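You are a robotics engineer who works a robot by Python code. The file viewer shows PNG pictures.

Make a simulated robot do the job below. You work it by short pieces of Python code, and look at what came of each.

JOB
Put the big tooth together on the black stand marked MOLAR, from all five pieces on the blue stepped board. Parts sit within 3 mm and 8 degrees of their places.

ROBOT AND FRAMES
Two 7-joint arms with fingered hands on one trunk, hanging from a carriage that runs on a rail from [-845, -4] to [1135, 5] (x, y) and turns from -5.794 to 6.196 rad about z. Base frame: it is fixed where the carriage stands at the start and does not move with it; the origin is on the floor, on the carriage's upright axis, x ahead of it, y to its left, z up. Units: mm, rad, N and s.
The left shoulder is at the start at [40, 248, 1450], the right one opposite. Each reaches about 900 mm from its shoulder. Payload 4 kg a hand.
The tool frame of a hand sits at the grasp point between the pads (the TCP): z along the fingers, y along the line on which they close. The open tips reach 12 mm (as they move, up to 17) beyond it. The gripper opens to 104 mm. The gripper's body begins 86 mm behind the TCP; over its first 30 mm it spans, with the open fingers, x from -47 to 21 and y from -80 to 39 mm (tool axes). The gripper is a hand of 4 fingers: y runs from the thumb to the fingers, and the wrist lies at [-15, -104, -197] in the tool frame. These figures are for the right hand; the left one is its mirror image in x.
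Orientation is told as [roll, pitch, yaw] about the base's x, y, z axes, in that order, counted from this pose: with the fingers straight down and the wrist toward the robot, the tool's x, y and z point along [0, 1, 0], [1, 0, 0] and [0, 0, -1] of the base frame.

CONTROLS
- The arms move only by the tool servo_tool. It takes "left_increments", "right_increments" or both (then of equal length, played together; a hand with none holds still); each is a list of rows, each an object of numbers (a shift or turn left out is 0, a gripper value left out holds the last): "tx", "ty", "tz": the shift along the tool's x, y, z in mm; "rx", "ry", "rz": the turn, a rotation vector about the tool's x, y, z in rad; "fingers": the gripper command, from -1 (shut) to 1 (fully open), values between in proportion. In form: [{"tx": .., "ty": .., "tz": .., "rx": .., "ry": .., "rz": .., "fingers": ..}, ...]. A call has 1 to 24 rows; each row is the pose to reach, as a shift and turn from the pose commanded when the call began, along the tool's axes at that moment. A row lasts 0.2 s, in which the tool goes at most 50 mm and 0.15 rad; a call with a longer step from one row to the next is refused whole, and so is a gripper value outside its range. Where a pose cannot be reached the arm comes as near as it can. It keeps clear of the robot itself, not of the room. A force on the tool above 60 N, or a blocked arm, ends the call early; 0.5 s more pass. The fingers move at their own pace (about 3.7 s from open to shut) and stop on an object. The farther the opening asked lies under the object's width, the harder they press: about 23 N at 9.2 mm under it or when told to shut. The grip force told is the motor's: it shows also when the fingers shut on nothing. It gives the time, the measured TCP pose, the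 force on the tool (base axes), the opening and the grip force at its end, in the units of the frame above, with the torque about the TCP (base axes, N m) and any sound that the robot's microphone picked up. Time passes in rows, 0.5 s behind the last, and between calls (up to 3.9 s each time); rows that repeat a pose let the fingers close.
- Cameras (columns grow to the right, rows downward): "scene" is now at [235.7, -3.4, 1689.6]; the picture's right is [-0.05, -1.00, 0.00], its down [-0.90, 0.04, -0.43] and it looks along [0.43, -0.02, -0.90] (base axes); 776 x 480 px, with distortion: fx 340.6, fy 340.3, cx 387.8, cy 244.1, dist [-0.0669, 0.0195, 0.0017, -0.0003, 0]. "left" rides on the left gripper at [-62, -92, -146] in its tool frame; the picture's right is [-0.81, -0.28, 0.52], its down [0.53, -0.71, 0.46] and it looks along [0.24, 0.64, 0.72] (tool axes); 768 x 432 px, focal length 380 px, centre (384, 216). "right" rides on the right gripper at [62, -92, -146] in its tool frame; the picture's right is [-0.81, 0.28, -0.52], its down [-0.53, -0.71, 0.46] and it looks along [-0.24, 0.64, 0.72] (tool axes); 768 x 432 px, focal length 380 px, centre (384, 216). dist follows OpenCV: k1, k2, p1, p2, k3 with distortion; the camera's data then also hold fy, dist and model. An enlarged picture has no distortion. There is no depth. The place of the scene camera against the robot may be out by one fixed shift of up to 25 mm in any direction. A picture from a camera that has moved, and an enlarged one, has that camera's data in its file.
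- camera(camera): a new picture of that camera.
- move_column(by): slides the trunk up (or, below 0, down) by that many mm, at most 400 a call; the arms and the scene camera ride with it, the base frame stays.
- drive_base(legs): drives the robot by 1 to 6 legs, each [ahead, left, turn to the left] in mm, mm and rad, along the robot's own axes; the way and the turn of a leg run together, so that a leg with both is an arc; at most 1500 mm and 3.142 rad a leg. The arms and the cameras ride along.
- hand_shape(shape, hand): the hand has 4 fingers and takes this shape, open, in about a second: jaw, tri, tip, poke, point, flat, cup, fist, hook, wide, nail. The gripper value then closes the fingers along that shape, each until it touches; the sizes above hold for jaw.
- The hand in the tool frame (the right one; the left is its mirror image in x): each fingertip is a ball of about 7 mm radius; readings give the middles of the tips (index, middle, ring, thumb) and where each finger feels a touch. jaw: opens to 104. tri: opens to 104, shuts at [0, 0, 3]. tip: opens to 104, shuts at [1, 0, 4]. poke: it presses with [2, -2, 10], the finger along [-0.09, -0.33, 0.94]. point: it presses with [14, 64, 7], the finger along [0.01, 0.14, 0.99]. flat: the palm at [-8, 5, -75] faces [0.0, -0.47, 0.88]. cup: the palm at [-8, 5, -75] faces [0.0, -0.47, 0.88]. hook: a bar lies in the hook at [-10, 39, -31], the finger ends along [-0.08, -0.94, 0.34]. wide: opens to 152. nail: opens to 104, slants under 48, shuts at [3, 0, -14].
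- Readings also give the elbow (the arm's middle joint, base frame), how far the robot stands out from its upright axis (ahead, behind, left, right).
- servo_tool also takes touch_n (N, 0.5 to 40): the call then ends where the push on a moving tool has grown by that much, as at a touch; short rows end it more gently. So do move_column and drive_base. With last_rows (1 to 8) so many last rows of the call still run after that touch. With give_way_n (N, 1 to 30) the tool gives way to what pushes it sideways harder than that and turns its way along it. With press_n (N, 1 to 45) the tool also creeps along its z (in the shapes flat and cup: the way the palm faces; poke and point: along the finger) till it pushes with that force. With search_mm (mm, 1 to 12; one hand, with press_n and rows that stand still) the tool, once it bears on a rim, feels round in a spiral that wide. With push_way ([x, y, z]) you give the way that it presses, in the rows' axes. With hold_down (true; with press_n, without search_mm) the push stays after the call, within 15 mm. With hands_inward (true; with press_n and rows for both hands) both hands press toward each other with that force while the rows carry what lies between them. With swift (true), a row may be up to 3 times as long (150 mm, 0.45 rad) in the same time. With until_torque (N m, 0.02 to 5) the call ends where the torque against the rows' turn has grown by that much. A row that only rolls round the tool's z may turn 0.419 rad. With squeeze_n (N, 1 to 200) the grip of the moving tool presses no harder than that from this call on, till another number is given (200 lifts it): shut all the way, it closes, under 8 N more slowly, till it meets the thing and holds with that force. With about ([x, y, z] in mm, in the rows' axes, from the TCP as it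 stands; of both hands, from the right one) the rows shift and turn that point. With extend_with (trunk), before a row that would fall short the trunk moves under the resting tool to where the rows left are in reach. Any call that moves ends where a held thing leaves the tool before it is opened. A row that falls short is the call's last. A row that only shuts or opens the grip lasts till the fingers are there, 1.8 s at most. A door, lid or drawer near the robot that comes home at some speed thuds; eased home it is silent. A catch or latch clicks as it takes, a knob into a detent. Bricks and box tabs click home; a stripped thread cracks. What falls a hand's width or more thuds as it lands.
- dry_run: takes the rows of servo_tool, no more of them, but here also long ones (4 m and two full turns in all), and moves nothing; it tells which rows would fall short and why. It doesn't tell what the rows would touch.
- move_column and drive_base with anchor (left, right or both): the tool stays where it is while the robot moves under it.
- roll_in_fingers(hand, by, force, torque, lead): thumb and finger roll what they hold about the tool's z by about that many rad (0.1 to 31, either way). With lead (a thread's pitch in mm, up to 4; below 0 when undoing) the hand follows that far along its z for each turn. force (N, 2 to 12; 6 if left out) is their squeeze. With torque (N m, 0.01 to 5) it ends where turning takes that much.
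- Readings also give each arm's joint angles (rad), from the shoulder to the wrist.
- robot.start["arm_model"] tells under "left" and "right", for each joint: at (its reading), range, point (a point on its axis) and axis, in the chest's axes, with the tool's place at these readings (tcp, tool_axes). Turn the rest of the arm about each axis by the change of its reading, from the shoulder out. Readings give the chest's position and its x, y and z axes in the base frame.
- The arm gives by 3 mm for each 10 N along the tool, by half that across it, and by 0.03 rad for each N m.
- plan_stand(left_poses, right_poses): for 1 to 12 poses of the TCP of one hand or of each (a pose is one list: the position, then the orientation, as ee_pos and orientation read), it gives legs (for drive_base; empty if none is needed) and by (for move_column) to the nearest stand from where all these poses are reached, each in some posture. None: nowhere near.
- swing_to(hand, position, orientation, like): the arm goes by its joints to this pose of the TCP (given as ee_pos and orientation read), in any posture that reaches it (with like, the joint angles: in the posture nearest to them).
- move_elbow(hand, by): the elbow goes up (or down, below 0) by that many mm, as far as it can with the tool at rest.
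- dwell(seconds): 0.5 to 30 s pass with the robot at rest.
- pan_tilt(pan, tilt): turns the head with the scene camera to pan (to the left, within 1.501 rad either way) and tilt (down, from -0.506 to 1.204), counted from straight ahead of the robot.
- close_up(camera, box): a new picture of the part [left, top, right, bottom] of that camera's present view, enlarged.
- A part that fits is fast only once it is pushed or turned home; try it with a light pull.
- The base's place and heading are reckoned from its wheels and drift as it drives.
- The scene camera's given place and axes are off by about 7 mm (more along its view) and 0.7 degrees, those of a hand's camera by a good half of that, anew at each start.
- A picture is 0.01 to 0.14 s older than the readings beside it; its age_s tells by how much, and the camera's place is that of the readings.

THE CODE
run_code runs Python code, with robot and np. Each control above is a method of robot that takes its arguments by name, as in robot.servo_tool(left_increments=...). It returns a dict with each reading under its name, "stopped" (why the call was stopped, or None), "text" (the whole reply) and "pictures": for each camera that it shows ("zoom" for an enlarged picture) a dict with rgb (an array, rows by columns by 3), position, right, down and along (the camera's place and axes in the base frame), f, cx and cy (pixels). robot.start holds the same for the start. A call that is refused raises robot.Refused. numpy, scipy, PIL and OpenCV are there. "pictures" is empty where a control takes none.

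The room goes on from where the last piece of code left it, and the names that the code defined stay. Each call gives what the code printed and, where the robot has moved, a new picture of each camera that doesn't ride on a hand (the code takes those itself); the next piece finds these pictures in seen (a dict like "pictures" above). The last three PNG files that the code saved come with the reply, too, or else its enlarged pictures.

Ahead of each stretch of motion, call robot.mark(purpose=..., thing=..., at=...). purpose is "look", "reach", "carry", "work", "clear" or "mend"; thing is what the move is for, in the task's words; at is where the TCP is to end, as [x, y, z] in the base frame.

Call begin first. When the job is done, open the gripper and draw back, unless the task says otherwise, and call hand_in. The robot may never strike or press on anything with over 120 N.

Request:
begin()

```text
The code runs in /workdir/runs/start0.
t: 0.0
left_ee_pos: [385.7, 250.7, 1101.6]
left_orientation: [0.0, 0.002, 0.0]
left_ft_force: [-0.2, -0.4, -0.1]
left_wrist_torque: [0.02, 0.02, -0.03]
left_finger_gap: 103.8
left_grasp_force: 0.2
left_shape: jaw
left_fingertips: [[-6.1, 56.9, 3.6], [10.6, 59.6, 4.5], [27.8, 60.7, 0.2], [0.2, -59.1, 2.9]]
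left_joint angles: [-0.312, 0.463, -0.056, 2.459, 0.213, -1.445, 0.393]
left_elbow: [-23.2, 392.2, 1164.4]
right_ee_pos: [590.1, -159.0, 1161.4]
right_orientation: [-0.001, -0.001, 0.0]
right_ft_force: [-0.1, 0.3, 0.7]
right_wrist_torque: [0.0, -0.02, -0.02]
right_finger_gap: 103.8
right_grasp_force: 0.1
right_shape: jaw
right_fingertips: [[6.6, 57.6, 3.3], [-10.5, 58.5, 4.5], [-27.7, 58.9, 0.2], [-0.4, -59.5, 1.2]]
right_joint angles: [0.527, 0.325, -0.456, 1.833, 0.234, -1.576, 0.506]
right_elbow: [220.6, -339.5, 1190.7]
trunk travel left (down, up): [-572.0, 191.0]
robot x, y, heading: [-2.7, -1.8, 0.0]
stands out: [666.0, 96.0, 463.0, 412.0]
chest position: [-0.4, -0.1, 1450.4]
chest axes: [[1.0, 0.0, 0.0], [0.0, 1.0, 0.0], [0.0, 0.0, 1.0]]
head pan, tilt: [-0.045, 1.124]
at 0 s; pictures: scene
```

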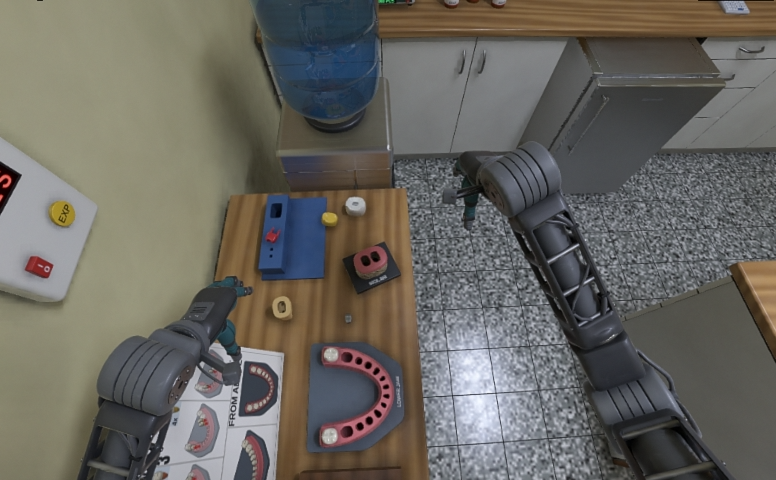

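```python
from PIL import Image
print(robot.start.keys())
print({k:v for k,v in robot.start['pictures']['scene'].items() if k!='rgb'})
r=robot.close_up(camera='scene',box=[240,180,420,330])
Image.fromarray(r['pictures']['zoom']['rgb']).save('z1.png')
print({k:v for k,v in r['pictures']['zoom'].items() if k!='rgb'}, r['pictures']['zoom']['rgb'].shape)
r=robot.close_up(camera='scene',box=[130,330,430,480])
Image.fromarray(r['pictures']['zoom']['rgb']).save('z2.png')
r=robot.camera(camera='left')
Image.fromarray(r['pictures']['left']['rgb']).save('l.png')
print(r['text'])
print(robot.start['arm_model'])
```

```text
dict_keys(['stopped', 'text', 't', 'left_ee_pos', 'left_orientation', 'left_ft_force', 'left_wrist_torque', 'left_finger_gap', 'left_grasp_force', 'left_shape', 'left_fingertips', 'left_joint angles', 'left_elbow', 'right_ee_pos', 'right_orientation', 'right_ft_force', 'right_wrist_torque', 'right_finger_gap', 'right_grasp_force', 'right_shape', 'right_fingertips', 'right_joint angles', 'right_elbow', 'trunk travel left (down, up)', 'robot x, y, heading', 'stands out', 'chest position', 'chest axes', 'head pan, tilt', 'pictures', 'arm_model'])
{'position': array([ 235.7,   -3.4, 1689.6]), 'right': array([-0.0453, -0.999 ,  0.    ]), 'down': array([-0.9008,  0.0409, -0.4322]), 'along': array([ 0.4318, -0.0196, -0.9018]), 'f': 340.6, 'cx': 387.8, 'cy': 244.1, 'fy': 340.3, 'dist': array([-0.0669,  0.0195,  0.0017, -0.0003,  0.    ]), 'model': 'radial', 'age_s': 0.022}
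{'position': array([ 235.7,   -3.4, 1689.6]), 'right': array([-0.0453, -0.999 ,  0.    ]), 'down': array([-0.9008,  0.0409, -0.4322]), 'along': array([ 0.4318, -0.0196, -0.9018]), 'f': 1075.1, 'cx': 573.6, 'cy': 205.9, 'age_s': 0.022} (481, 776, 3)
taken
{'left': {'at': [-0.31311, 0.46321, -0.05672, 2.45952, 0.21328, -1.44513, 0.39183], 'range': [[-1.15192, 2.96706], [-0.40143, 2.56563], [-2.56563, 2.56563], [0.03491, 2.51327], [-2.86234, 2.86234], [-2.00713, 2.00713], [-3.00197, 3.00197]], 'point': [[40.0, 176.5, 0.0], [40.0, 248.3, 0.0], [13.2, 291.8, -82.8], [-20.4, 391.7, -286.4], [87.6, 356.5, -260.0], [280.7, 266.0, -152.0], [313.8, 266.0, -195.9]], 'axis': [[0.0, -1.0, 0.0], [0.9514, 0.0, -0.308], [0.2755, -0.4468, 0.8511], [-0.1913, -0.8932, -0.407], [-0.8078, 0.3788, -0.4517], [-0.305, -0.9242, -0.2297], [-0.6018, 0.0, 0.7987]], 'slides': [False, False, False, False, False, False, False], 'tcp': [385.1, 251.0, -349.2], 'tool_axes': [[0.0, 1.0, -0.0001], [1.0, 0.0, -0.0001], [-0.0001, -0.0001, -1.0]]}, 'right': {'at': [0.52639, 0.32481, -0.45501, 1.8326, 0.23457, -1.57656, 0.50632], 'range': [[-1.15192, 2.96706], [-0.40143, 2.56563], [-2.56563, 2.56563], [0.03491, 2.51327], [-2.86234, 2.86234], [-2.00713, 2.00713], [-3.00197, 3.00197]], 'point': [[40.0, -176.5, 0.0], [40.0, -248.3, 0.0], [86.3, -279.3, -79.7], [220.6, -339.0, -255.7], [319.6, -290.6, -217.7], [485.7, -174.7, -90.8], [518.8, -174.7, -134.7]], 'axis': [[0.0, -1.0, 0.0], [-0.8646, 0.0, -0.5024], [0.4762, -0.3191, -0.8194], [0.2359, -0.8513, 0.4686], [0.695, 0.4849, 0.5309], [0.3874, -0.8746, 0.2917], [0.6017, 0.0001, -0.7987]], 'slides': [False, False, False, False, False, False, False], 'tcp': [590.2, -159.7, -288.1], 'tool_axes': [[0.0, 1.0, 0.0001], [1.0, 0.0, -0.0002], [-0.0002, 0.0001, -1.0]]}}
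at 0 s; pictures: z1.png, z2.png, l.png
```

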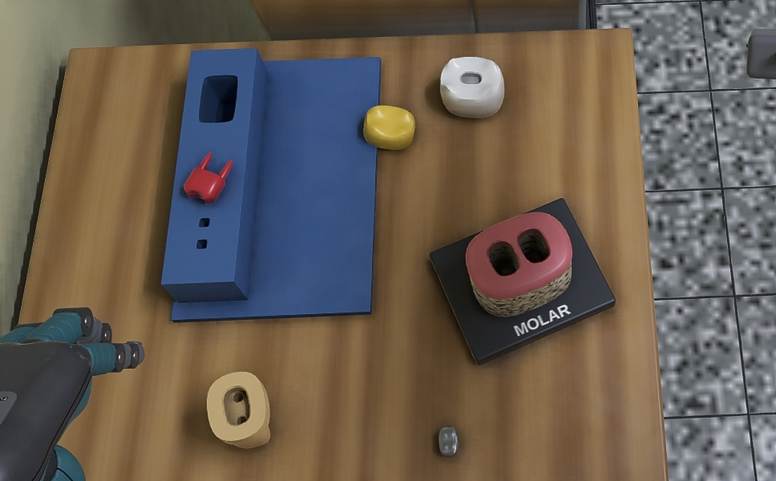

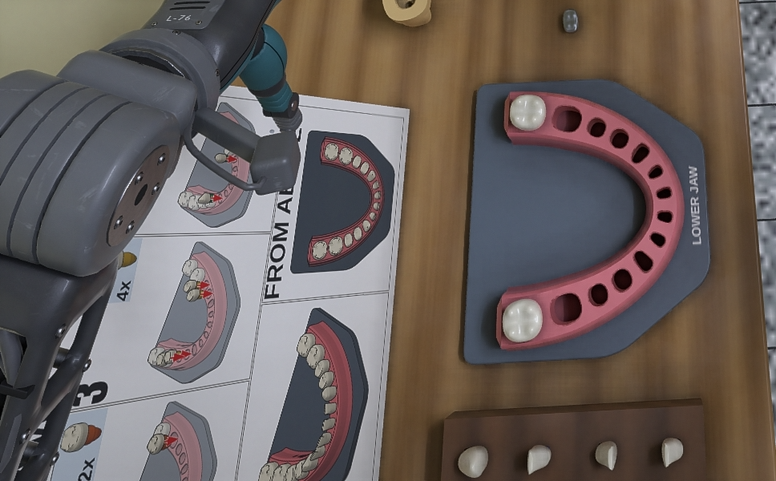

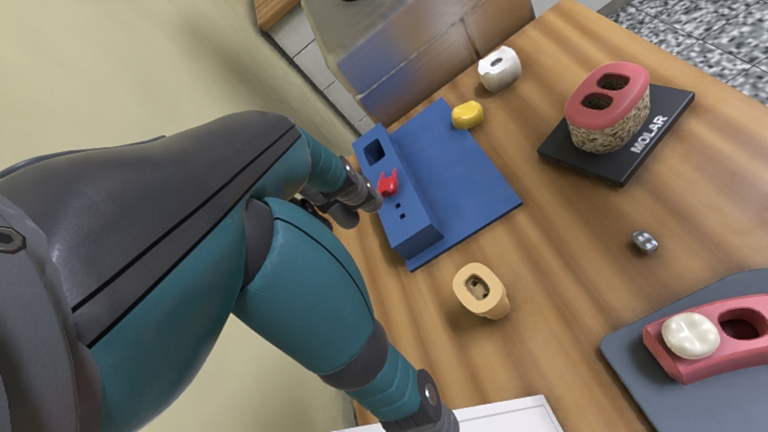

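```python
def zoom(cam,box):
    r=robot.close_up(camera=cam,box=box); return r['pictures']['zoom']
def zc(cam,c,w):
    h=w*(480/776 if cam=='scene' else 432/768)
    return zoom(cam,[c[0]-w/2,c[1]-h/2,c[0]+w/2,c[1]+h/2])
def grid(ims,name,cols=2):
    ims=[i['rgb'] if isinstance(i,dict) else i for i in ims]
    h=max(i.shape[0] for i in ims); w=max(i.shape[1] for i in ims)
    rows=(len(ims)+cols-1)//cols
    G=np.zeros((rows*h,cols*w,3),np.uint8)
    for k,i in enumerate(ims):
        G[(k//cols)*h:(k//cols)*h+i.shape[0],(k%cols)*w:(k%cols)*w+i.shape[1]]=i
    Image.fromarray(G).save(name)
S={}
S['root']=zc('scene',(282,308),60)
S['pulp']=zc('scene',(273,237),60)
S['caps']=zc('scene',(343,212),70)
S['stand']=zc('scene',(372,266),90)
S['fill']=zc('scene',(348,319),60)
L={}
L['root']=zc('left',(481,291),130)
L['pulp']=zc('left',(388,185),110)
L['caps']=zc('left',(485,88),170)
L['stand']=zc('left',(612,120),230)
L['fill']=zc('left',(645,241),100)
grid([S['root'],L['root'],S['pulp'],L['pulp']],'a.png')
grid([S['caps'],L['caps'],S['stand'],L['stand']],'b.png')
grid([S['fill'],L['fill'],robot.camera(camera='right')['pictures']['right']],'c.png')
for k in S: print(k,S[k]['rgb'].shape,S[k]['f'],L[k]['rgb'].shape,L[k]['f'])
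print({k:v for k,v in L['root'].items() if k!='rgb'})
```

```text
root (481, 776, 3) 4300.7 (432, 768, 3) 2239.6
pulp (481, 776, 3) 4300.7 (432, 768, 3) 2649.5
caps (481, 776, 3) 3753.8 (432, 768, 3) 1714.4
stand (481, 776, 3) 2932.1 (432, 768, 3) 1266.9
fill (481, 776, 3) 4342.6 (432, 768, 3) 2914.4
{'position': array([ 293.5,  188. , 1246.5]), 'right': array([-0.2742, -0.8108, -0.517 ]), 'down': array([-0.7134,  0.532 , -0.456 ]), 'along': array([ 0.6448,  0.2438, -0.7244]), 'f': 2239.6, 'cx': -188.5, 'cy': -226.6, 'age_s': 0.032}
at 0 s; pictures: a.png, b.png, c.png
```

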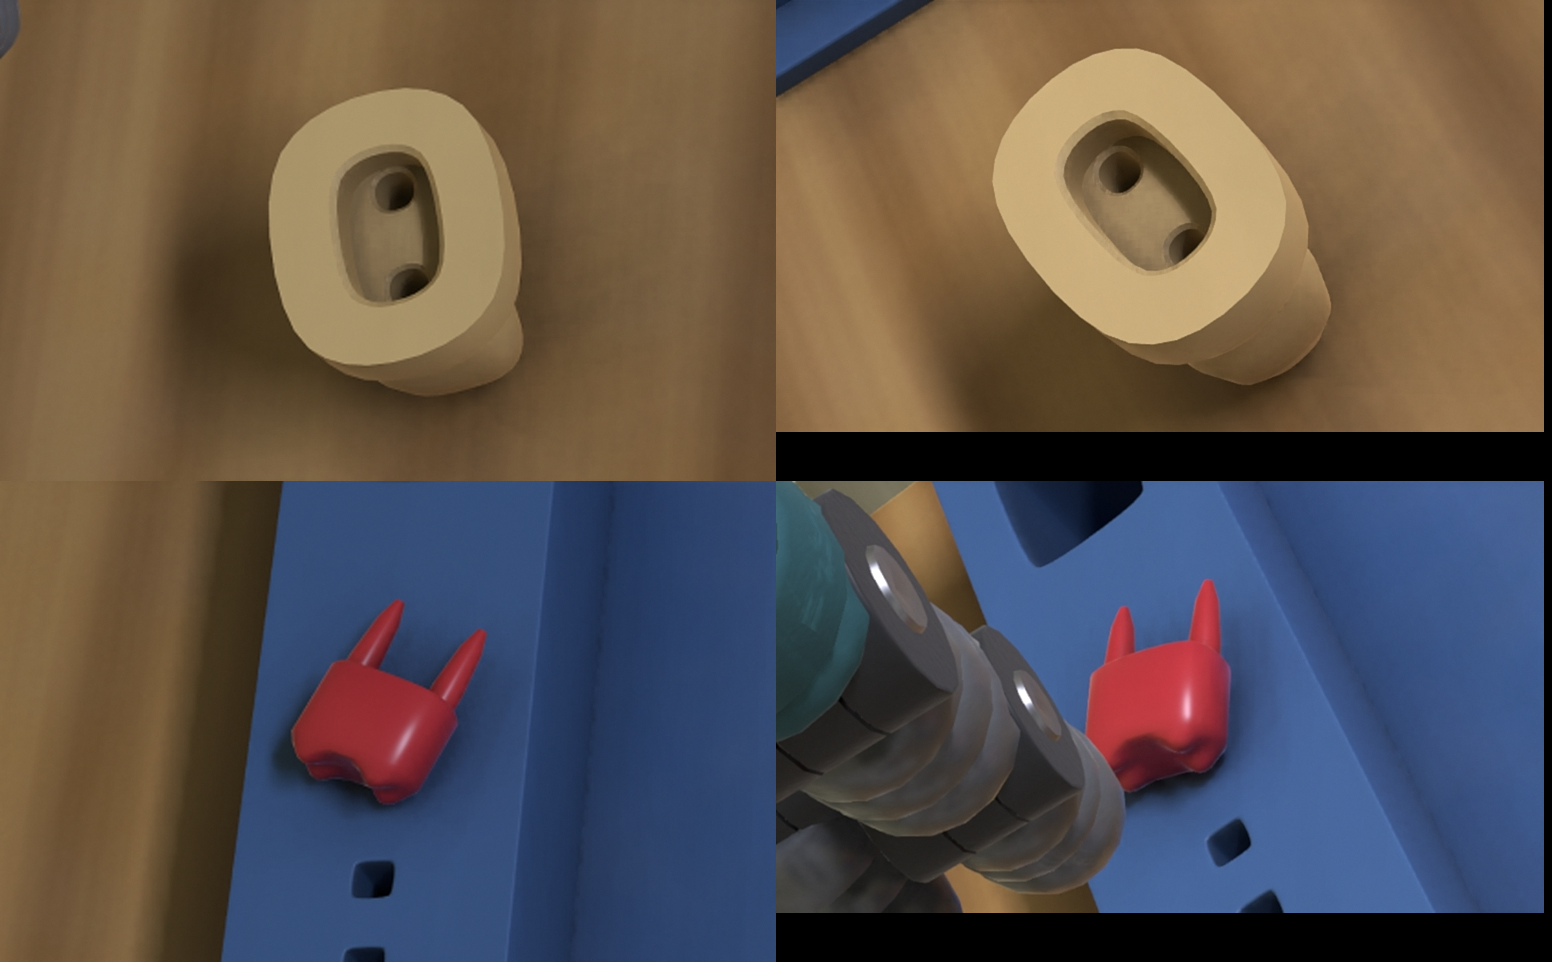

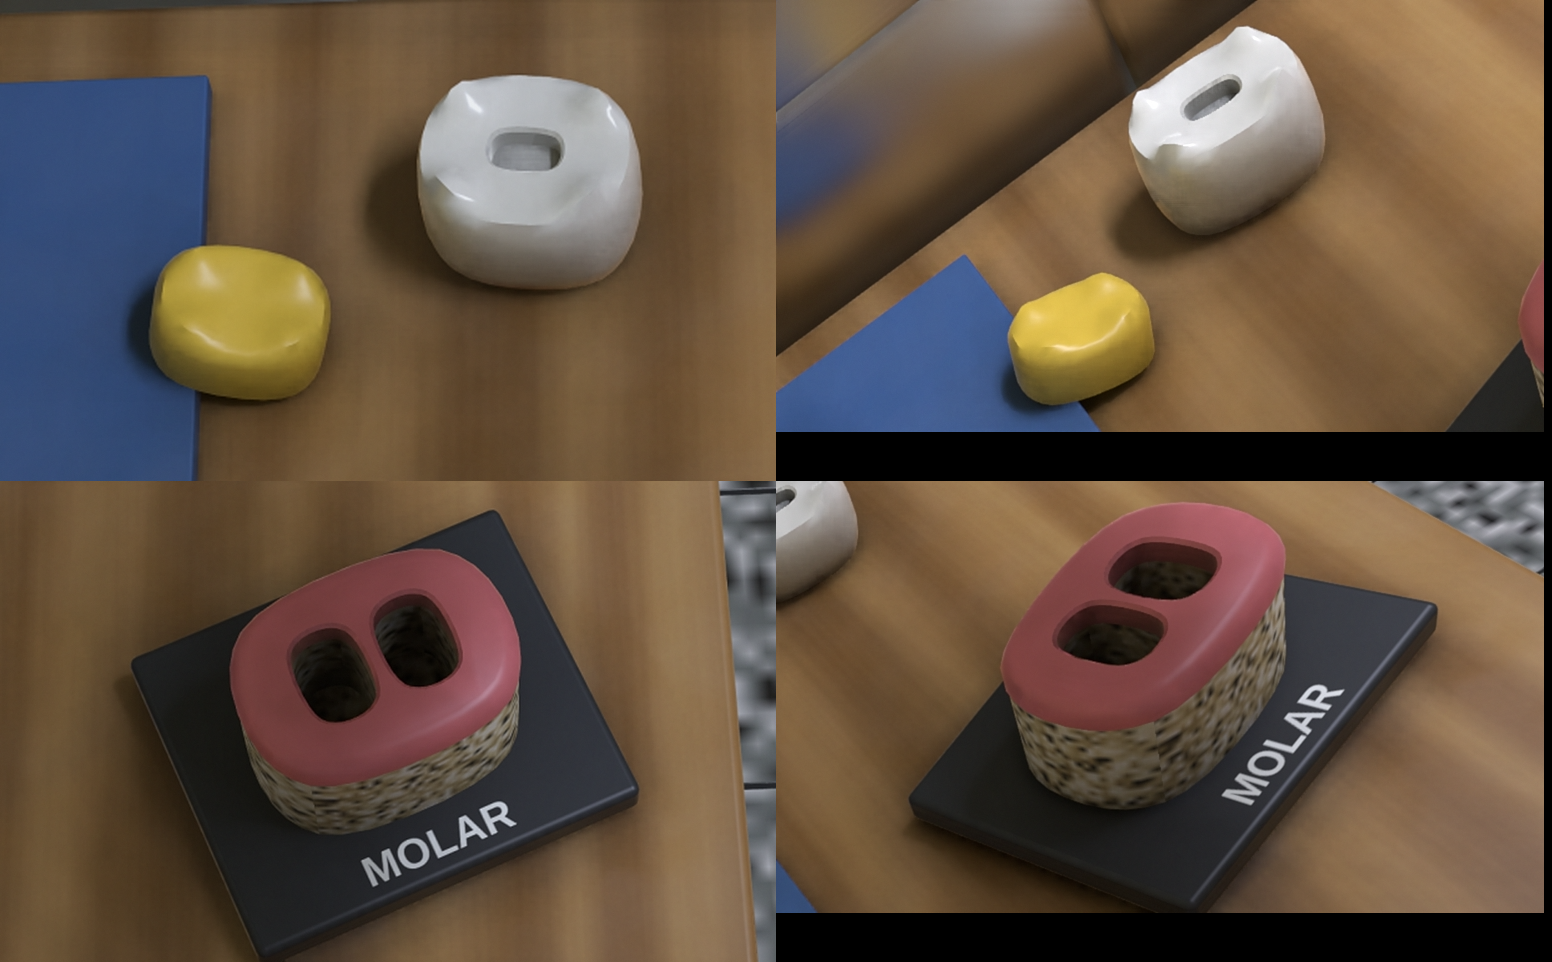

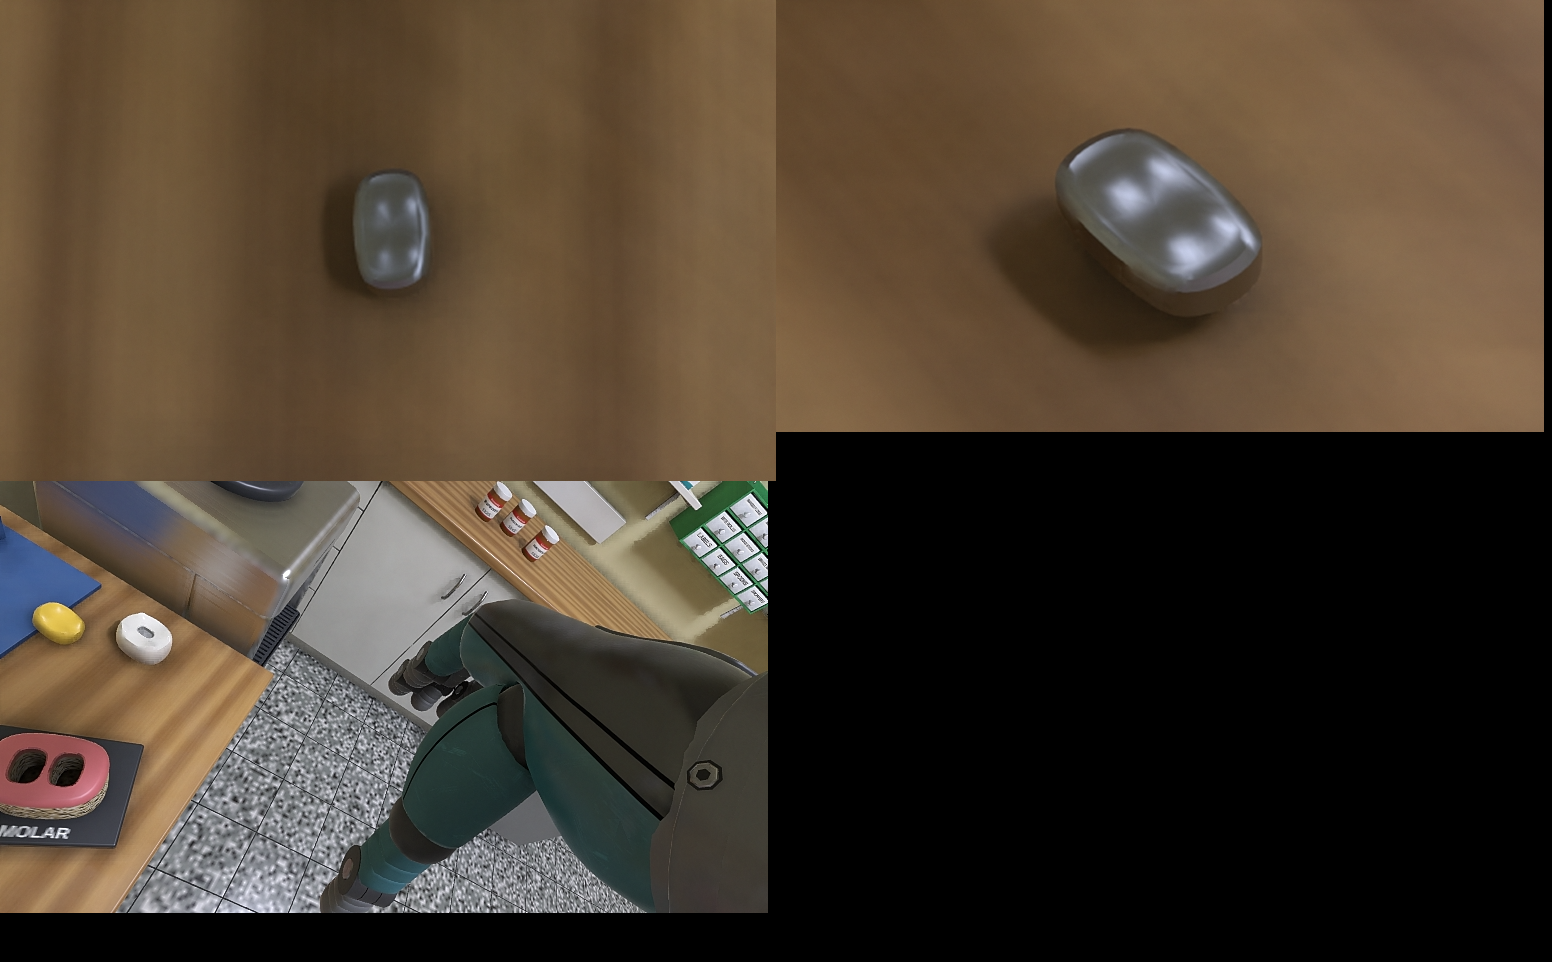

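```python
R={}
R['stand']=zoom('right',[0,240,230,370])
R['caps']=zoom('right',[15,90,205,197])
Image.fromarray(R['stand']['rgb']).save('a.png')
Image.fromarray(R['caps']['rgb']).save('b.png')
S['board']=zoom('scene',[225,190,375,283])
L['board']=zoom('left',[290,85,630,276])
grid([S['board'],L['board']],'c.png',cols=1)
print({k:v for k,v in R['stand'].items() if k!='rgb'})
```

```text
{'position': array([ 498.7,  -96. , 1310.1]), 'right': array([ 0.2739, -0.8118,  0.5157]), 'down': array([-0.7135, -0.531 , -0.4571]), 'along': array([ 0.645 , -0.2427, -0.7247]), 'f': 1261.0, 'cx': 1276.1, 'cy': -79.8, 'age_s': 0.033}
at 0 s; pictures: a.png, b.png, c.png
```

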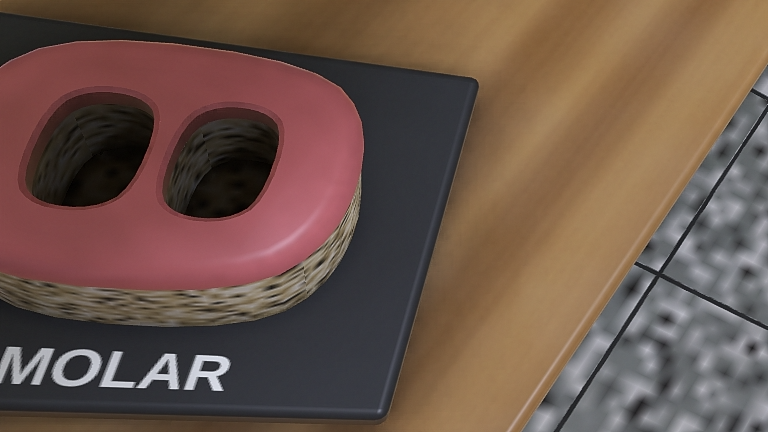

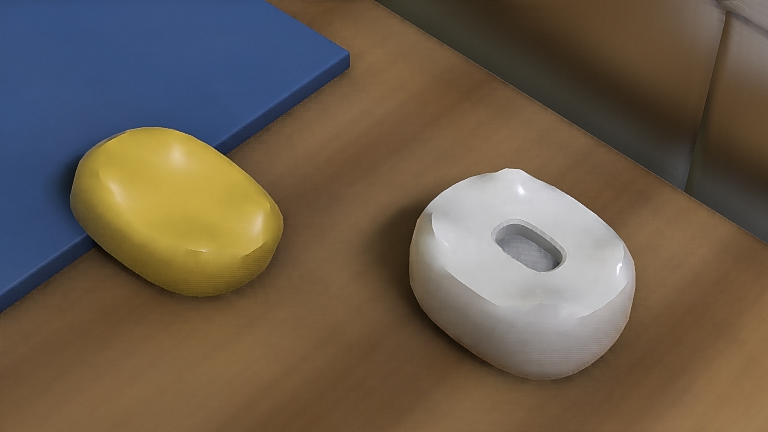

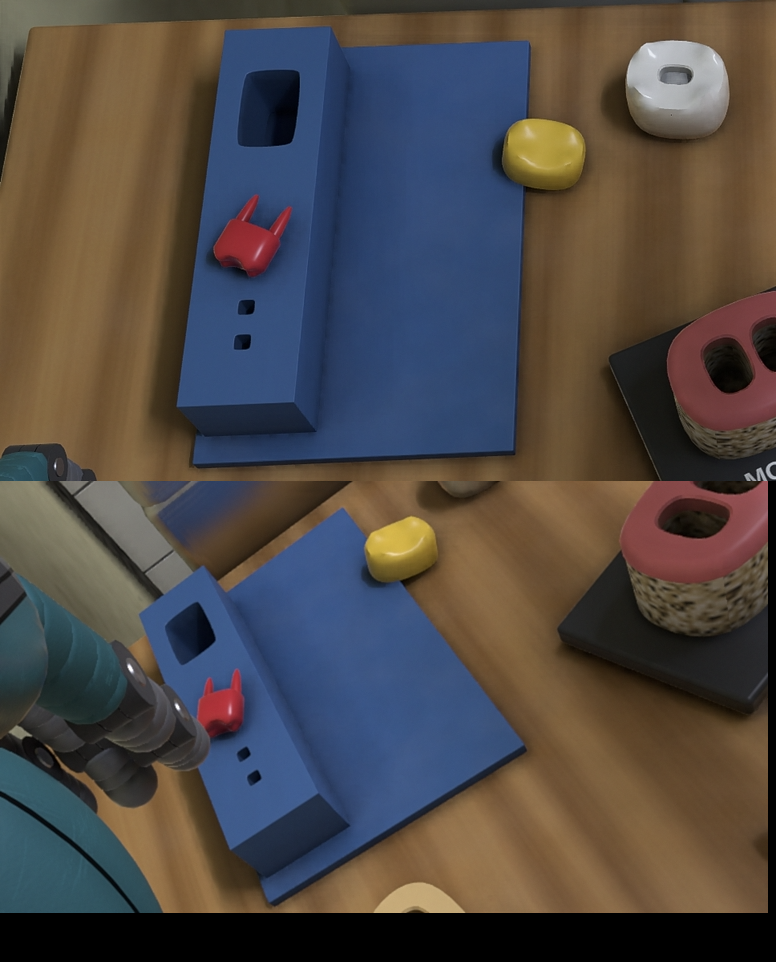

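```python
np.set_printoptions(precision=2,suppress=True,linewidth=150)
from scipy.spatial.transform import Rotation as Rot
from scipy.optimize import least_squares
import cv2
def ray(p,uv):
    d=p['right']*(uv[0]-p['cx'])/p['f']+p['down']*(uv[1]-p['cy'])/p['f']+p['along']
    return np.array(p['position'],float),d/np.linalg.norm(d)
def tri(obs):
    A=np.zeros((3,3));b=np.zeros(3);rs=[]
    for p,uv in obs:
        o,d=ray(p,uv);M=np.eye(3)-np.outer(d,d);A+=M;b+=M@o;rs.append((o,M))
    X=np.linalg.solve(A,b)
    return X,np.array([np.linalg.norm(M@(X-o)) for o,M in rs])
def proj(p,X):
    v=np.asarray(X,float)-p['position']
    z=v@p['along']
    return np.stack([p['cx']+p['f']*(v@p['right'])/z,p['cy']+p['f']*(v@p['down'])/z],-1)
def onz(p,uv,z):
    o,d=ray(p,uv);return o+d*(z-o[2])/d[2]
pts={
'standFL':[(S['stand'],(132,663-481)),(L['stand'],(909-776,797-481))],
'standFR':[(S['stand'],(496,511-481)),(R['stand'],(478,79))],
'standNR':[(S['stand'],(637,791-481)),(L['stand'],(1437-776,603-481)),(R['stand'],(385,415))],
'standNL':[(S['stand'],(264,957-481)),(L['stand'],(1198-776,906-481))],
'holeL':[(S['stand'],(333,673-481)),(L['stand'],(1110-776,633-481)),(R['stand'],(89,147))],
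'holeR':[(S['stand'],(416,638-481)),(L['stand'],(1165-776,568-481)),(R['stand'],(220,161))],
'boardFR':[(S['caps'],(207,76)),(L['caps'],(965-776,255)),(R['caps'],(349,53))],
'boardNR':[(S['board'],(514,451)),(L['board'],(526,747-481))],
'boardNL':[(S['board'],(193,464)),(L['board'],(271,903-481))],
'stepNL':[(S['board'],(178,406)),(L['board'],(231,850-481))],
'stepNR':[(S['board'],(295,402)),(L['board'],(319,793-481))],
'stepFL':[(S['board'],(226,30)),(L['board'],(140,612-481))],
'stepFR':[(S['board'],(331,27)),(L['board'],(203,566-481))],
'sq1':[(S['pulp'],(373,879-481)),(L['pulp'],(1229-776,842-481))],
'crownhole':[(S['caps'],(526,149)),(L['caps'],(1212-776,98)),(R['caps'],(529,245))],
'roottop':[(S['root'],(387,226)),(L['root'],(1137-776,192))],
'pulptipL':[(S['pulp'],(401,601-481)),(L['pulp'],(1124-776,607-481))],
'pulptipR':[(S['pulp'],(484,630-481)),(L['pulp'],(1208-776,580-481))],
'fill':[(S['fill'],(391,228)),(L['fill'],(1160-776,209))],
'yellow':[(S['caps'],(243,303)),(L['caps'],(1078-776,318)),(R['caps'],(178,194))],
}
for k,o in pts.items():
    X,e=tri(o); s=f'{k:10s} {X} {e}'
    if len(o)==3: s+=f'  LR: {tri(o[1:])}'
    print(s)
```

```text
standFL    [601.99 104.31 844.56] [1.86 1.86]
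standFR    [659.9  -10.5  829.75] [4.82 4.82]
standNR    [557.93 -52.16 840.24] [5.19 1.66 4.51]  LR: (array([560.31, -52.01, 841.6 ]), array([2.13, 2.13]))
standNL    [503.91  62.92 846.24] [1.37 1.37]
holeL      [577.89  38.87 893.93] [4.37 0.81 4.52]  LR: (array([580.02,  39.31, 894.56]), array([2.38, 2.38]))
holeR      [587.73  13.96 894.55] [4.33 0.91 4.6 ]  LR: (array([589.87,  14.33, 895.16]), array([2.48, 2.48]))
boardFR    [815.72 157.31 830.95] [4.02 1.18 4.16]  LR: (array([819.53, 159.18, 829.28]), array([2.04, 2.04]))
boardNR    [555.69 154.37 832.14] [0.86 0.86]
boardNL    [556.39 322.24 829.55] [0.09 0.09]
stepNL     [571.79 317.77 873.27] [0.94 0.94]
stepNR     [570.27 257.91 876.38] [1.05 1.05]
stepFL     [797.78 317.98 874.65] [1.43 1.43]
stepFR     [798.49 260.5  873.45] [2.29 2.29]
sq1        [624.72 288.27 875.61] [1.1 1.1]
crownhole  [771.1   68.17 859.17] [4.49 0.84 4.33]  LR: (array([774.71,  69.43, 858.03]), array([1.95, 1.95]))
roottop    [463.2  242.92 888.08] [0.4 0.4]
pulptipL   [685.58 286.16 884.87] [1.52 1.52]
pulptipR   [677.78 267.88 885.04] [1.59 1.59]
fill       [440.44  86.72 846.74] [1.19 1.19]
yellow     [733.49 142.29 848.72] [3.95 1.11 4.76]  LR: (array([736.37, 143.82, 847.73]), array([2.71, 2.71]))
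at 0 s; pictures: none, as the robot has not moved
```

```python
S['wall']=zoom('scene',[0,0,420,260])
S['wall2']=zoom('scene',[200,0,420,200])
L['wall']=zoom('left',[200,0,560,202])
R['cool']=zoom('right',[0,0,400,225])
Image.fromarray(S['wall']['rgb']).save('a.png')
Image.fromarray(S['wall2']['rgb']).save('b.png')
grid([L['wall'],R['cool']],'c.png',cols=1)
for uv in [(30,28),(0,185)]: print(onz(S['board'],uv,827))
```

```text
[836.85 451.67 827.  ]
[730.48 452.01 827.  ]
at 0 s; pictures: a.png, b.png, c.png
```

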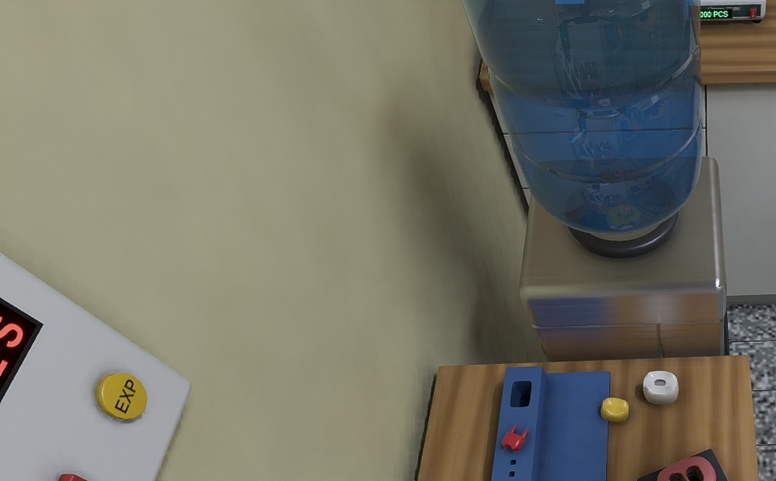

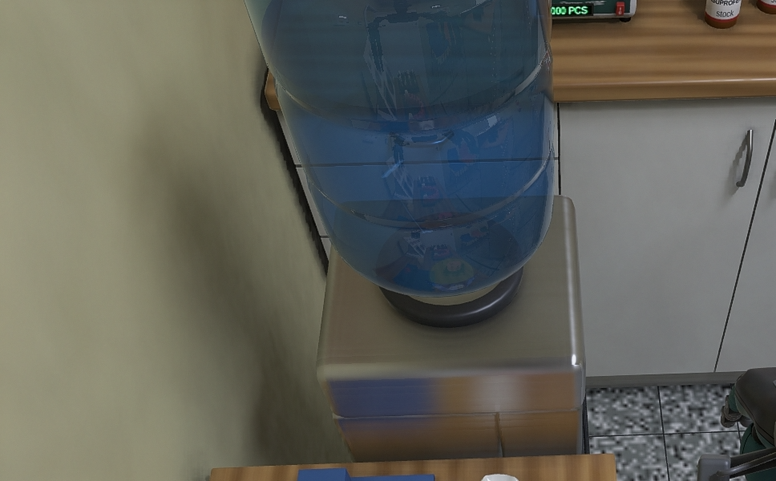

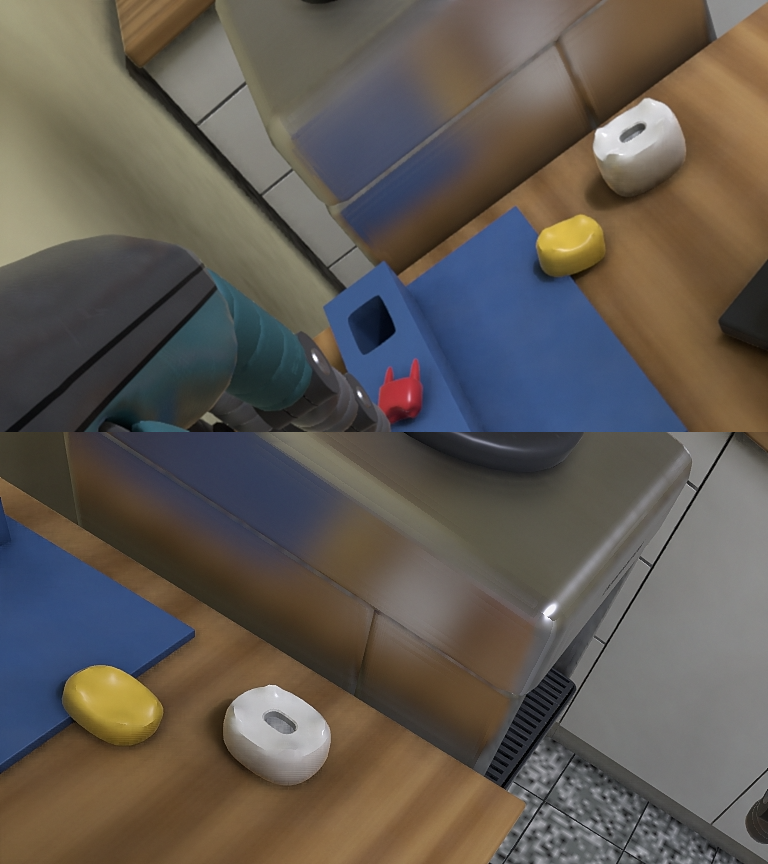

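```python
print('counter corner',tri([(S['wall2'],(270,108)),(L['wall'],(138,66))]))
print('floor line',onz(S['wall2'],(298,166),0),onz(S['wall2'],(322,237),0),onz(L['wall'],(197,124),0),onz(L['wall'],(262,195),0))
print('floor line',onz(S['wall2'],(288,166),80),onz(L['wall'],(255,198),80))
print('cooler',tri([(S['wall2'],(578,365)),(R['cool'],(550,612-432))]),tri([(S['wall2'],(322,372)),(L['wall'],(278,130))]),tri([(S['wall2'],(497,412)),(L['wall'],(557,42)),(R['cool'],(373,608-432))]))
print('table corner',tri([(S['wall2'],(614,454)),(R['cool'],(524,800-432))]))
def ony(p,uv,y):
    o,d=ray(p,uv);return o+d*(y-o[1])/d[1]
for y in (480,520,560): print(y,ony(S['wall'],(190,385),y),ony(S['wall'],(122,396),y),ony(S['wall'],(0,253),y))
AM=robot.start['arm_model']
R0=np.array([[0,1,0],[1,0,0],[0,0,-1.]]).T
def rpy2R(o): return Rot.from_euler('xyz',o).as_matrix()@R0
def R2rpy(Rm): return Rot.from_matrix(Rm@R0.T).as_euler('xyz')
def fk(h,q,allp=False):
    m=AM[h];Rm=np.eye(3);t=np.zeros(3);P=[];A=[]
    for i in range(7):
        a=np.array(m['axis'][i]);a=a/np.linalg.norm(a);p=np.array(m['point'][i])
        P.append(Rm@p+t);A.append(Rm@a)
        Ri=cv2.Rodrigues(a*(q[i]-m['at'][i]))[0]
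        t=t+Rm@(p-Ri@p);Rm=Rm@Ri
    X=Rm@np.array(m['tcp'])+t;T=Rm@np.array(m['tool_axes']).T
    return (X,T,np.array(P),np.array(A)) if allp else (X,T)
print(fk('right',robot.start['right_joint angles'],True))
print(fk('right',np.zeros(7),True))
```

```text
counter corner (array([1573.42,  466.38,  841.8 ]), array([5.75, 5.75]))
floor line [2591.55  791.18    0.  ] [2258.14  681.41    0.  ] [3358.51  851.84    0.  ] [2635.57  694.95    0.  ]
floor line [2481.42  784.74   80.  ] [2497.08  686.56   80.  ]
cooler (array([ 829.18,  -37.71, 1015.49]), array([2.78, 2.78])) (array([869.61, 269.08, 970.73]), array([2.51, 2.51])) (array([864.53,  69.37, 893.74]), array([4.83, 1.98, 4.3 ]))
table corner (array([797.58, -81.01, 888.92]), array([4.06, 4.06]))
480 [ 557.96  480.   1212.45] [ 514.29  480.   1264.73] [ 561.14  480.   1378.45]
520 [ 584.63  520.   1172.97] [ 537.34  520.   1229.57] [ 588.07  520.   1352.71]
560 [ 611.3   560.   1133.48] [ 560.39  560.   1194.41] [ 615.    560.   1326.96]
(array([ 590.35, -159.48, -287.78]), array([[-0.,  1.,  0.],
       [ 1.,  0., -0.],
       [-0.,  0., -1.]]), array([[  40.  , -176.5 ,    0.  ],
       [  40.  , -248.3 ,    0.  ],
       [  86.35, -279.32,  -79.67],
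       [ 220.74, -339.03, -255.59],
       [ 319.67, -290.52, -217.55],
       [ 485.59, -174.4 ,  -90.61],
       [ 518.75, -174.41, -134.46]]), array([[ 0.  , -1.  ,  0.  ],
       [-0.86,  0.  , -0.5 ],
       [ 0.48, -0.32, -0.82],
       [ 0.24, -0.85,  0.47],
       [ 0.69,  0.49,  0.53],
       [ 0.39, -0.87,  0.29],
       [ 0.6 , -0.  , -0.8 ]]))
(array([   4.86, -233.21, -896.38]), array([[ 0. ,  0.8, -0.6],
       [ 1. , -0. ,  0. ],
       [ 0. , -0.6, -0.8]]), array([[  40.  , -176.5 ,    0.  ],
       [  40.  , -248.3 ,    0.  ],
       [  39.99, -248.26,  -97.25],
       [  70.81, -248.29, -324.46],
       [  40.1 , -248.24, -436.91],
       [  40.12, -248.2 , -675.92],
       [  40.13, -248.22, -730.9 ]]), array([[ 0., -1.,  0.],
       [-1.,  0., -0.],
       [ 0.,  0., -1.],
       [-0., -1., -0.],
       [ 0.,  0., -1.],
       [-0., -1., -0.],
       [-0.,  0., -1.]]))
at 0 s; pictures: none, as the robot has not moved
```

```python
from scipy.ndimage import map_coordinates, gaussian_filter
def sup(a,b,n,N=72):
    t=np.linspace(0,2*np.pi,N,endpoint=False)
    r=(np.abs(np.cos(t))**n+np.abs(np.sin(t))**n)**(-1/n)
    return np.stack([a*r*np.cos(t),b*r*np.sin(t),0*t],1)
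def Rz(a): return Rot.from_rotvec([0,0,a]).as_matrix()
def fitsup(P,n=None):
    P=np.asarray(P);c=P.mean(0);u,s,vt=np.linalg.svd(P[:,:2]-c[:2]);th=np.arctan2(vt[0,1],vt[0,0])
    def f(x):
        Q=(P-[x[0],x[1],0])@Rz(x[2]);nn=n or x[5]
        g=(np.abs(Q[:,0]/x[3])**nn+np.abs(Q[:,1]/x[4])**nn)**(1/nn)
        return np.hypot(Q[:,0],Q[:,1])*(1-1/g)
    r=least_squares(f,[c[0],c[1],th,s[0]*1.3/np.sqrt(len(P)),s[1]*1.3/np.sqrt(len(P)),2.8])
    x=r.x.copy();x[2]=np.degrees(x[2]);return x,np.abs(r.fun).max()
def fz(p,uvs,z,off=(0,0),n=None): return fitsup([onz(p,(u-off[0],v-off[1]),z) for u,v in uvs],n)
print('root S',fz(S['root'],[(405,88),(462,107),(488,150),(502,220),(500,285),(477,324),(420,356),(355,365),(298,339),(277,290),(269,215),(280,153),(300,126),(350,98)],888))
print('root L',fz(L['root'],[(1130,48),(1185,66),(1240,115),(1278,170),(1286,215),(1262,280),(1205,331),(1160,344),(1100,326),(1040,275),(1000,215),(993,175),(1020,112),(1075,64)],888,(776,0)))
print('cav S',fz(S['root'],[(395,144),(428,155),(441,195),(445,250),(436,287),(410,303),(375,307),(346,292),(333,250),(330,195),(338,165),(360,150)],888))
print('sockL',fz(S['stand'],[(335,623),(360,636),(375,665),(380,697),(365,716),(335,723),(308,708),(292,680),(287,650),(305,631)],894,(0,481)))
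print('sockR',fz(S['stand'],[(417,589),(441,600),(457,630),(463,662),(449,680),(418,688),(392,674),(376,645),(370,615),(388,596)],894,(0,481)))
print('sockL R',fz(R['stand'],[(108,87),(148,96),(159,118),(150,160),(125,197),(80,209),(35,205),(19,184),(30,140),(60,98)],894))
print('sockR R',fz(R['stand'],[(235,102),(273,110),(285,130),(278,175),(255,210),(210,222),(170,214),(156,192),(165,150),(190,112)],894))
print('fill',fz(S['fill'],[(392,169),(415,176),(427,205),(430,240),(424,275),(395,289),(368,283),(357,255),(353,220),(360,182)],846))
print('crownhole',fz(S['caps'],[(525,127),(555,131),(566,150),(558,167),(525,171),(495,167),(486,148),(495,131)],859))
print('crownhole R',fz(R['caps'],[(513,219),(540,228),(562,246),(566,260),(545,272),(520,264),(497,246),(492,231)],859))
for uv in [(332,662),(458,712),(291,735),(416,790),(395,804),(312,777),(363,665),(447,700),(401,601),(484,630)]:
    print('pulp',uv,onz(S['pulp'],(uv[0],uv[1]-481),885))
for uv in [(417,185),(642,195),(530,75),(540,290)]: print('crown',onz(S['caps'],uv,845),onz(S['caps'],uv,828),onz(S['caps'],uv,860))
for uv in [(150,320),(331,312),(240,247),(240,399)]: print('yellow',onz(S['caps'],uv,840),onz(S['caps'],uv,830),onz(S['caps'],uv,850))
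```

```text
root S (array([ 463.08,  242.87, -166.46,   26.56,   21.53,    2.71]), np.float64(0.49904478315313033))
root L (array([ 463.86,  243.46, -164.93,   26.58,   21.79,    2.54]), np.float64(0.4162836461583137))
cav S (array([ 463.22,  242.52, -168.27,   15.83,   10.42,    3.29]), np.float64(0.35092466461307703))
sockL (array([ 573.33,   37.33, -155.81,   16.2 ,   12.13,    2.6 ]), np.float64(0.34273982649600676))
sockR (array([ 583.36,   12.66, -157.24,   16.11,   12.  ,    2.74]), np.float64(0.3465766332526412))
sockL R (array([ 582.22,   40.67, -155.15,   16.23,   12.02,    2.87]), np.float64(0.28191754736905345))
sockR R (array([ 592.55,   15.9 , -153.77,   16.44,   12.42,    2.76]), np.float64(0.08893666420398735))
fill (array([ 439.28,   86.26, -174.52,   11.76,    7.29,    3.01]), np.float64(0.07792340577776774))
crownhole (array([766.52,  65.8 ,  84.61,  10.43,   6.71,   3.07]), np.float64(0.06255923383102902))
crownhole R (array([775.92,  70.4 ,  84.05,  10.49,   7.1 ,   2.41]), np.float64(0.004436438376261218))
pulp (332, 662) [670.91 297.6  885.  ]
pulp (458, 712) [657.81 269.92 885.  ]
pulp (291, 735) [653.97 304.33 885.  ]
pulp (416, 790) [639.91 276.93 885.  ]
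pulp (395, 804) [636.86 280.97 885.  ]
pulp (312, 777) [643.92 298.87 885.  ]
pulp (363, 665) [669.9  290.99 885.  ]
pulp (447, 700) [660.76 272.5  885.  ]
pulp (401, 601) [684.95 284.52 885.  ]
pulp (484, 630) [677.14 266.26 885.  ]
crown [765.66  95.67 845.  ] [776.33  97.67 828.  ] [756.25  93.91 860.  ]
crown [759.9   36.54 845.  ] [770.45  37.34 828.  ] [750.59  35.83 860.  ]
crown [798.75  65.79 845.  ] [810.08  67.18 828.  ] [788.75  64.56 860.  ]
crown [732.26  63.5  845.  ] [742.25  64.85 828.  ] [723.44  62.31 860.  ]
yellow [730.78 165.31 840.  ] [736.61 167.29 830.  ] [724.96 163.32 850.  ]
yellow [731.05 118.31 840.  ] [736.88 119.74 830.  ] [725.22 116.88 850.  ]
yellow [751.82 142.55 840.  ] [757.89 144.27 830.  ] [745.74 140.83 850.  ]
yellow [706.29 141.25 840.  ] [711.83 142.95 830.  ] [700.75 139.54 850.  ]
at 0 s; pictures: none, as the robot has not moved
```

```python
def ik(h,X,T,chest,q0,wel=0.0,ey=None):
    lo=np.array([r[0] for r in AM[h]['range']])+0.03;hi=np.array([r[1] for r in AM[h]['range']])-0.03
    q0=np.clip(q0,lo+1e-3,hi-1e-3)
    def f(q):
        x,t,P,A=fk(h,q,True)
        e=[x+chest-X,200*Rot.from_matrix(t@T.T).as_rotvec(),0.5*(q-q0)]
        if ey is not None: e.append([wel*(P[3][1]-ey)])
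        return np.concatenate(e)
    r=least_squares(f,q0,bounds=(lo,hi))
    x,t,P,A=fk(h,r.x,True)
    return r.x,np.linalg.norm(r.fun[:6]),P[3]+chest,P[5]+chest
def ori(yaw,tilt=0,pitch=0):
    # yaw about base z (deg); tilt about tool y (deg, z swings toward +x tool); pitch about tool x
    return Rz(np.radians(yaw))@R0@Rot.from_euler('YX',[tilt,pitch],degrees=True).as_matrix()
plan=[('root',[463,243,880],ori(13)),('rootP',[580,26,960],ori(-67)),('rootP2',[580,26,905],ori(-67)),
('pulp',[650,289,886],ori(66,-45)),('pulpP',[580,26,925],ori(-67,45)),
('yel',[733,142,842],ori(-8)),('yelP',[580,26,925],ori(23)),('crown',[770,68,845],ori(-5)),('fill',[440,87,840],ori(5)),('fillP',[580,26,955],ori(-67)),
('root90',[463,243,880],ori(103)),('fill90',[440,87,840],ori(95)),('fill-90',[440,87,840],ori(-85))]
for ch in ([200,0,1450],[120,0,1330]):
    print(ch)
    q=np.array(robot.start['left_joint angles'])
    for n,X,T in plan:
        q,e,el,w=ik('left',np.array(X,float),T,np.array(ch,float),q)
        print(f'{n:8s}',q,round(e,1),el.round(),w.round())
r=robot.dry_run(left_increments=[{'tx':-100,'ty':100,'tz':100}])
print(r['text']);print(r.keys())
print(robot.plan_stand(left_poses=[list(map(float,X))+list(map(float,R2rpy(T))) for n,X,T in plan[:10]])['text'])
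```

```text
[200, 0, 1450]
root     [-0.79  0.18 -0.13  2.1  -0.36 -0.73  0.65] 0.0 [  35.  302. 1202.] [ 358.  234. 1077.]
rootP    [-0.01  0.29 -0.56  1.89  0.59 -1.17 -0.59] 0.0 [ 262.  327. 1134.] [ 553.  128. 1157.]
rootP2   [-0.02  0.28 -0.58  1.74  0.61 -1.04 -0.68] 0.0 [ 259.  321. 1133.] [ 553.  128. 1102.]
pulp     [-0.34 -0.37  0.34  1.7  -0.28 -0.29  1.09] 0.0 [ 166.  140. 1152.] [ 470.  255. 1015.]
pulpP    [-0.24  0.31 -0.79  1.87 -0.55 -0.64 -0.28] 0.0 [ 186.  328. 1139.] [ 421.   72. 1075.]
yel      [ 0.1   0.05 -0.28  1.32 -0.03 -0.76  0.18] 0.0 [ 302.  257. 1130.] [ 632.  171. 1039.]
yelP     [-0.33 -0.23 -0.52  1.77 -0.86 -1.17  0.95] 0.0 [ 165.  160. 1146.] [ 478.   -1. 1122.]
crown    [ 0.28 -0.04 -0.43  1.08 -0.2  -0.76  0.46] 0.0 [ 357.  222. 1147.] [ 667.   92. 1042.]
fill     [-0.71  0.02 -0.44  1.87 -0.78 -0.71  0.84] 0.0 [  51.  242. 1185.] [ 335.   93. 1037.]
fillP    [ 0.02  0.34 -0.61  1.88  0.62 -1.13 -0.55] 0.0 [ 271.  340. 1139.] [ 553.  128. 1152.]
root90   [-0.44 -0.13 -0.21  1.86 -0.8  -1.71  1.95] 0.0 [ 131.  200. 1147.] [ 472.  138. 1077.]
fill90   [-0.4  -0.28 -0.47  1.54 -0.97 -1.67  2.18] 0.0 [ 145.  144. 1156.] [ 434.  -18. 1037.]
fill-90  [ 1.2   0.51 -2.54  1.82 -0.56 -0.29  1.57] 0.0 [ 503.  393. 1322.] [ 446.  192. 1037.]
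[120, 0, 1330]
root     [-0.55  0.33 -0.16  2.34 -0.17 -1.19  0.61] 0.0 [  25.  348. 1051.] [ 358.  234. 1077.]
rootP    [ 0.26  0.18 -0.46  1.89  0.66 -1.49 -0.54] 0.0 [ 270.  293. 1026.] [ 553.  128. 1157.]
rootP2   [ 0.21  0.19 -0.48  1.8   0.65 -1.36 -0.62] 0.0 [ 253.  295. 1021.] [ 553.  128. 1102.]
pulp     [-0.17 -0.37  0.27  1.91 -0.35 -0.66  1.09] 0.0 [ 137.  138. 1024.] [ 470.  255. 1015.]
pulpP    [ 0.08  0.37 -0.83  2.05 -0.2  -0.97 -0.41] 0.0 [ 204.  345. 1022.] [ 421.   72. 1075.]
yel      [ 0.33  0.09 -0.31  1.39  0.07 -1.04  0.17] 0.0 [ 292.  267. 1033.] [ 632.  171. 1039.]
yelP     [ 0.02 -0.18 -0.58  1.86 -0.65 -1.55  0.84] 0.0 [ 192.  175. 1014.] [ 478.   -1. 1122.]
crown    [ 0.49 -0.05 -0.4   1.13 -0.07 -1.    0.35] 0.0 [ 339.  219. 1059.] [ 667.   92. 1042.]
fill     [-0.48  0.14 -0.55  2.16 -0.53 -1.16  0.69] 0.0 [  34.  278. 1031.] [ 335.   93. 1037.]
fillP    [ 0.25  0.18 -0.46  1.88  0.66 -1.48 -0.55] 0.0 [ 267.  292. 1025.] [ 553.  128. 1152.]
root90   [-0.2  -0.2  -0.2   2.   -0.91 -1.98  1.66] 0.0 [ 127.  179. 1013.] [ 472.  138. 1077.]
fill90   [-0.25 -0.34 -0.49  1.75 -1.02 -1.93  1.9 ] 0.0 [ 113.  127. 1031.] [ 434.  -18. 1037.]
fill-90  [-0.18  0.37 -0.39  2.02  0.81 -1.34 -1.01] 0.0 [ 133.  354. 1023.] [ 446.  192. 1037.]
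every row is in reach
left fingertips at the last pose, as now bent (base frame): [[543.0, 145.0, 998.0], [544.0, 162.0, 997.0], [545.0, 179.0, 1001.0], [426.0, 151.0, 999.0]]
dict_keys(['stopped', 'text', 'every row is in reach', 'left fingertips at the last pose, as now bent (base frame)', 'pictures'])
legs: [[220.3, 1.1, 0.0]]
by: -100.0
at 0 s; pictures: scene
```

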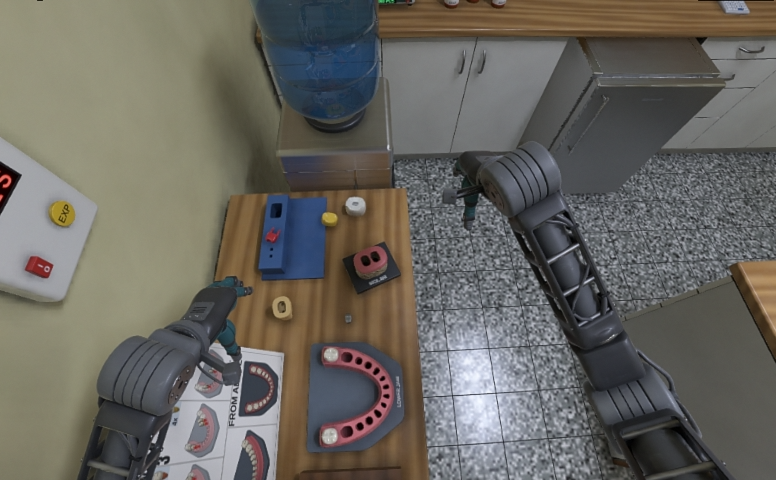

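```python
import time,pickle
def mosaic(cam,box=None,z=3):
    W,H=(776,480) if cam=='scene' else (768,432)
    if box is None: box=[0,0,W,H]
    tw,th=W/z,H/z
    nx=max(1,int(np.ceil((box[2]-box[0])/tw-1e-6)));ny=max(1,int(np.ceil((box[3]-box[1])/th-1e-6)))
    xs=np.linspace(box[0],box[2]-tw,nx) if nx>1 else [(box[0]+box[2]-tw)/2]
    ys=np.linspace(box[1],box[3]-th,ny) if ny>1 else [(box[1]+box[3]-th)/2]
    T=[zoom(cam,[x,y,x+tw,y+th]) for y in ys for x in xs]
    f=T[0]['f']
    u0=min(-t['cx']/t['f'] for t in T);u1=max((t['rgb'].shape[1]-t['cx'])/t['f'] for t in T)
    v0=min(-t['cy']/t['f'] for t in T);v1=max((t['rgb'].shape[0]-t['cy'])/t['f'] for t in T)
    w,h=int(round((u1-u0)*f)),int(round((v1-v0)*f));cx,cy=-u0*f,-v0*f
    G=np.zeros((h,w,3),np.float32);Wt=np.zeros((h,w),np.float32)
    for t in T:
        s=f/t['f'];M=np.array([[s,0,cx-s*t['cx']],[0,s,cy-s*t['cy']]])
        G+=cv2.warpAffine(t['rgb'].astype(np.float32),M,(w,h));Wt+=cv2.warpAffine(np.ones(t['rgb'].shape[:2],np.float32),M,(w,h))
    p={k:T[0][k] for k in ('position','right','down','along')};p.update(f=f,cx=cx,cy=cy,rgb=np.clip(G/np.maximum(Wt,1e-3)[...,None],0,255).astype(np.uint8))
    return p
t0=time.time()
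V={}
V['L0']=mosaic('left',[256,0,768,432],4);V['L0']['rd']=robot.start
print(time.time()-t0,V['L0']['rgb'].shape,V['L0']['f'],V['L0']['cx'],V['L0']['cy'])
V['S0']=mosaic('scene',[200,175,440,460],5)
V['R0']=mosaic('right',[0,0,300,432],4);V['R0']['rd']=robot.start
print(time.time()-t0,V['S0']['rgb'].shape)
Image.fromarray(V['L0']['rgb']).save('a.png');Image.fromarray(V['S0']['rgb']).save('b.png')
```

```text
7.052699327468872 (1728, 2048, 3) 1517.9 512.0 864.0
14.260289669036865 (1438, 1229, 3)
at 0 s; pictures: b.png
```

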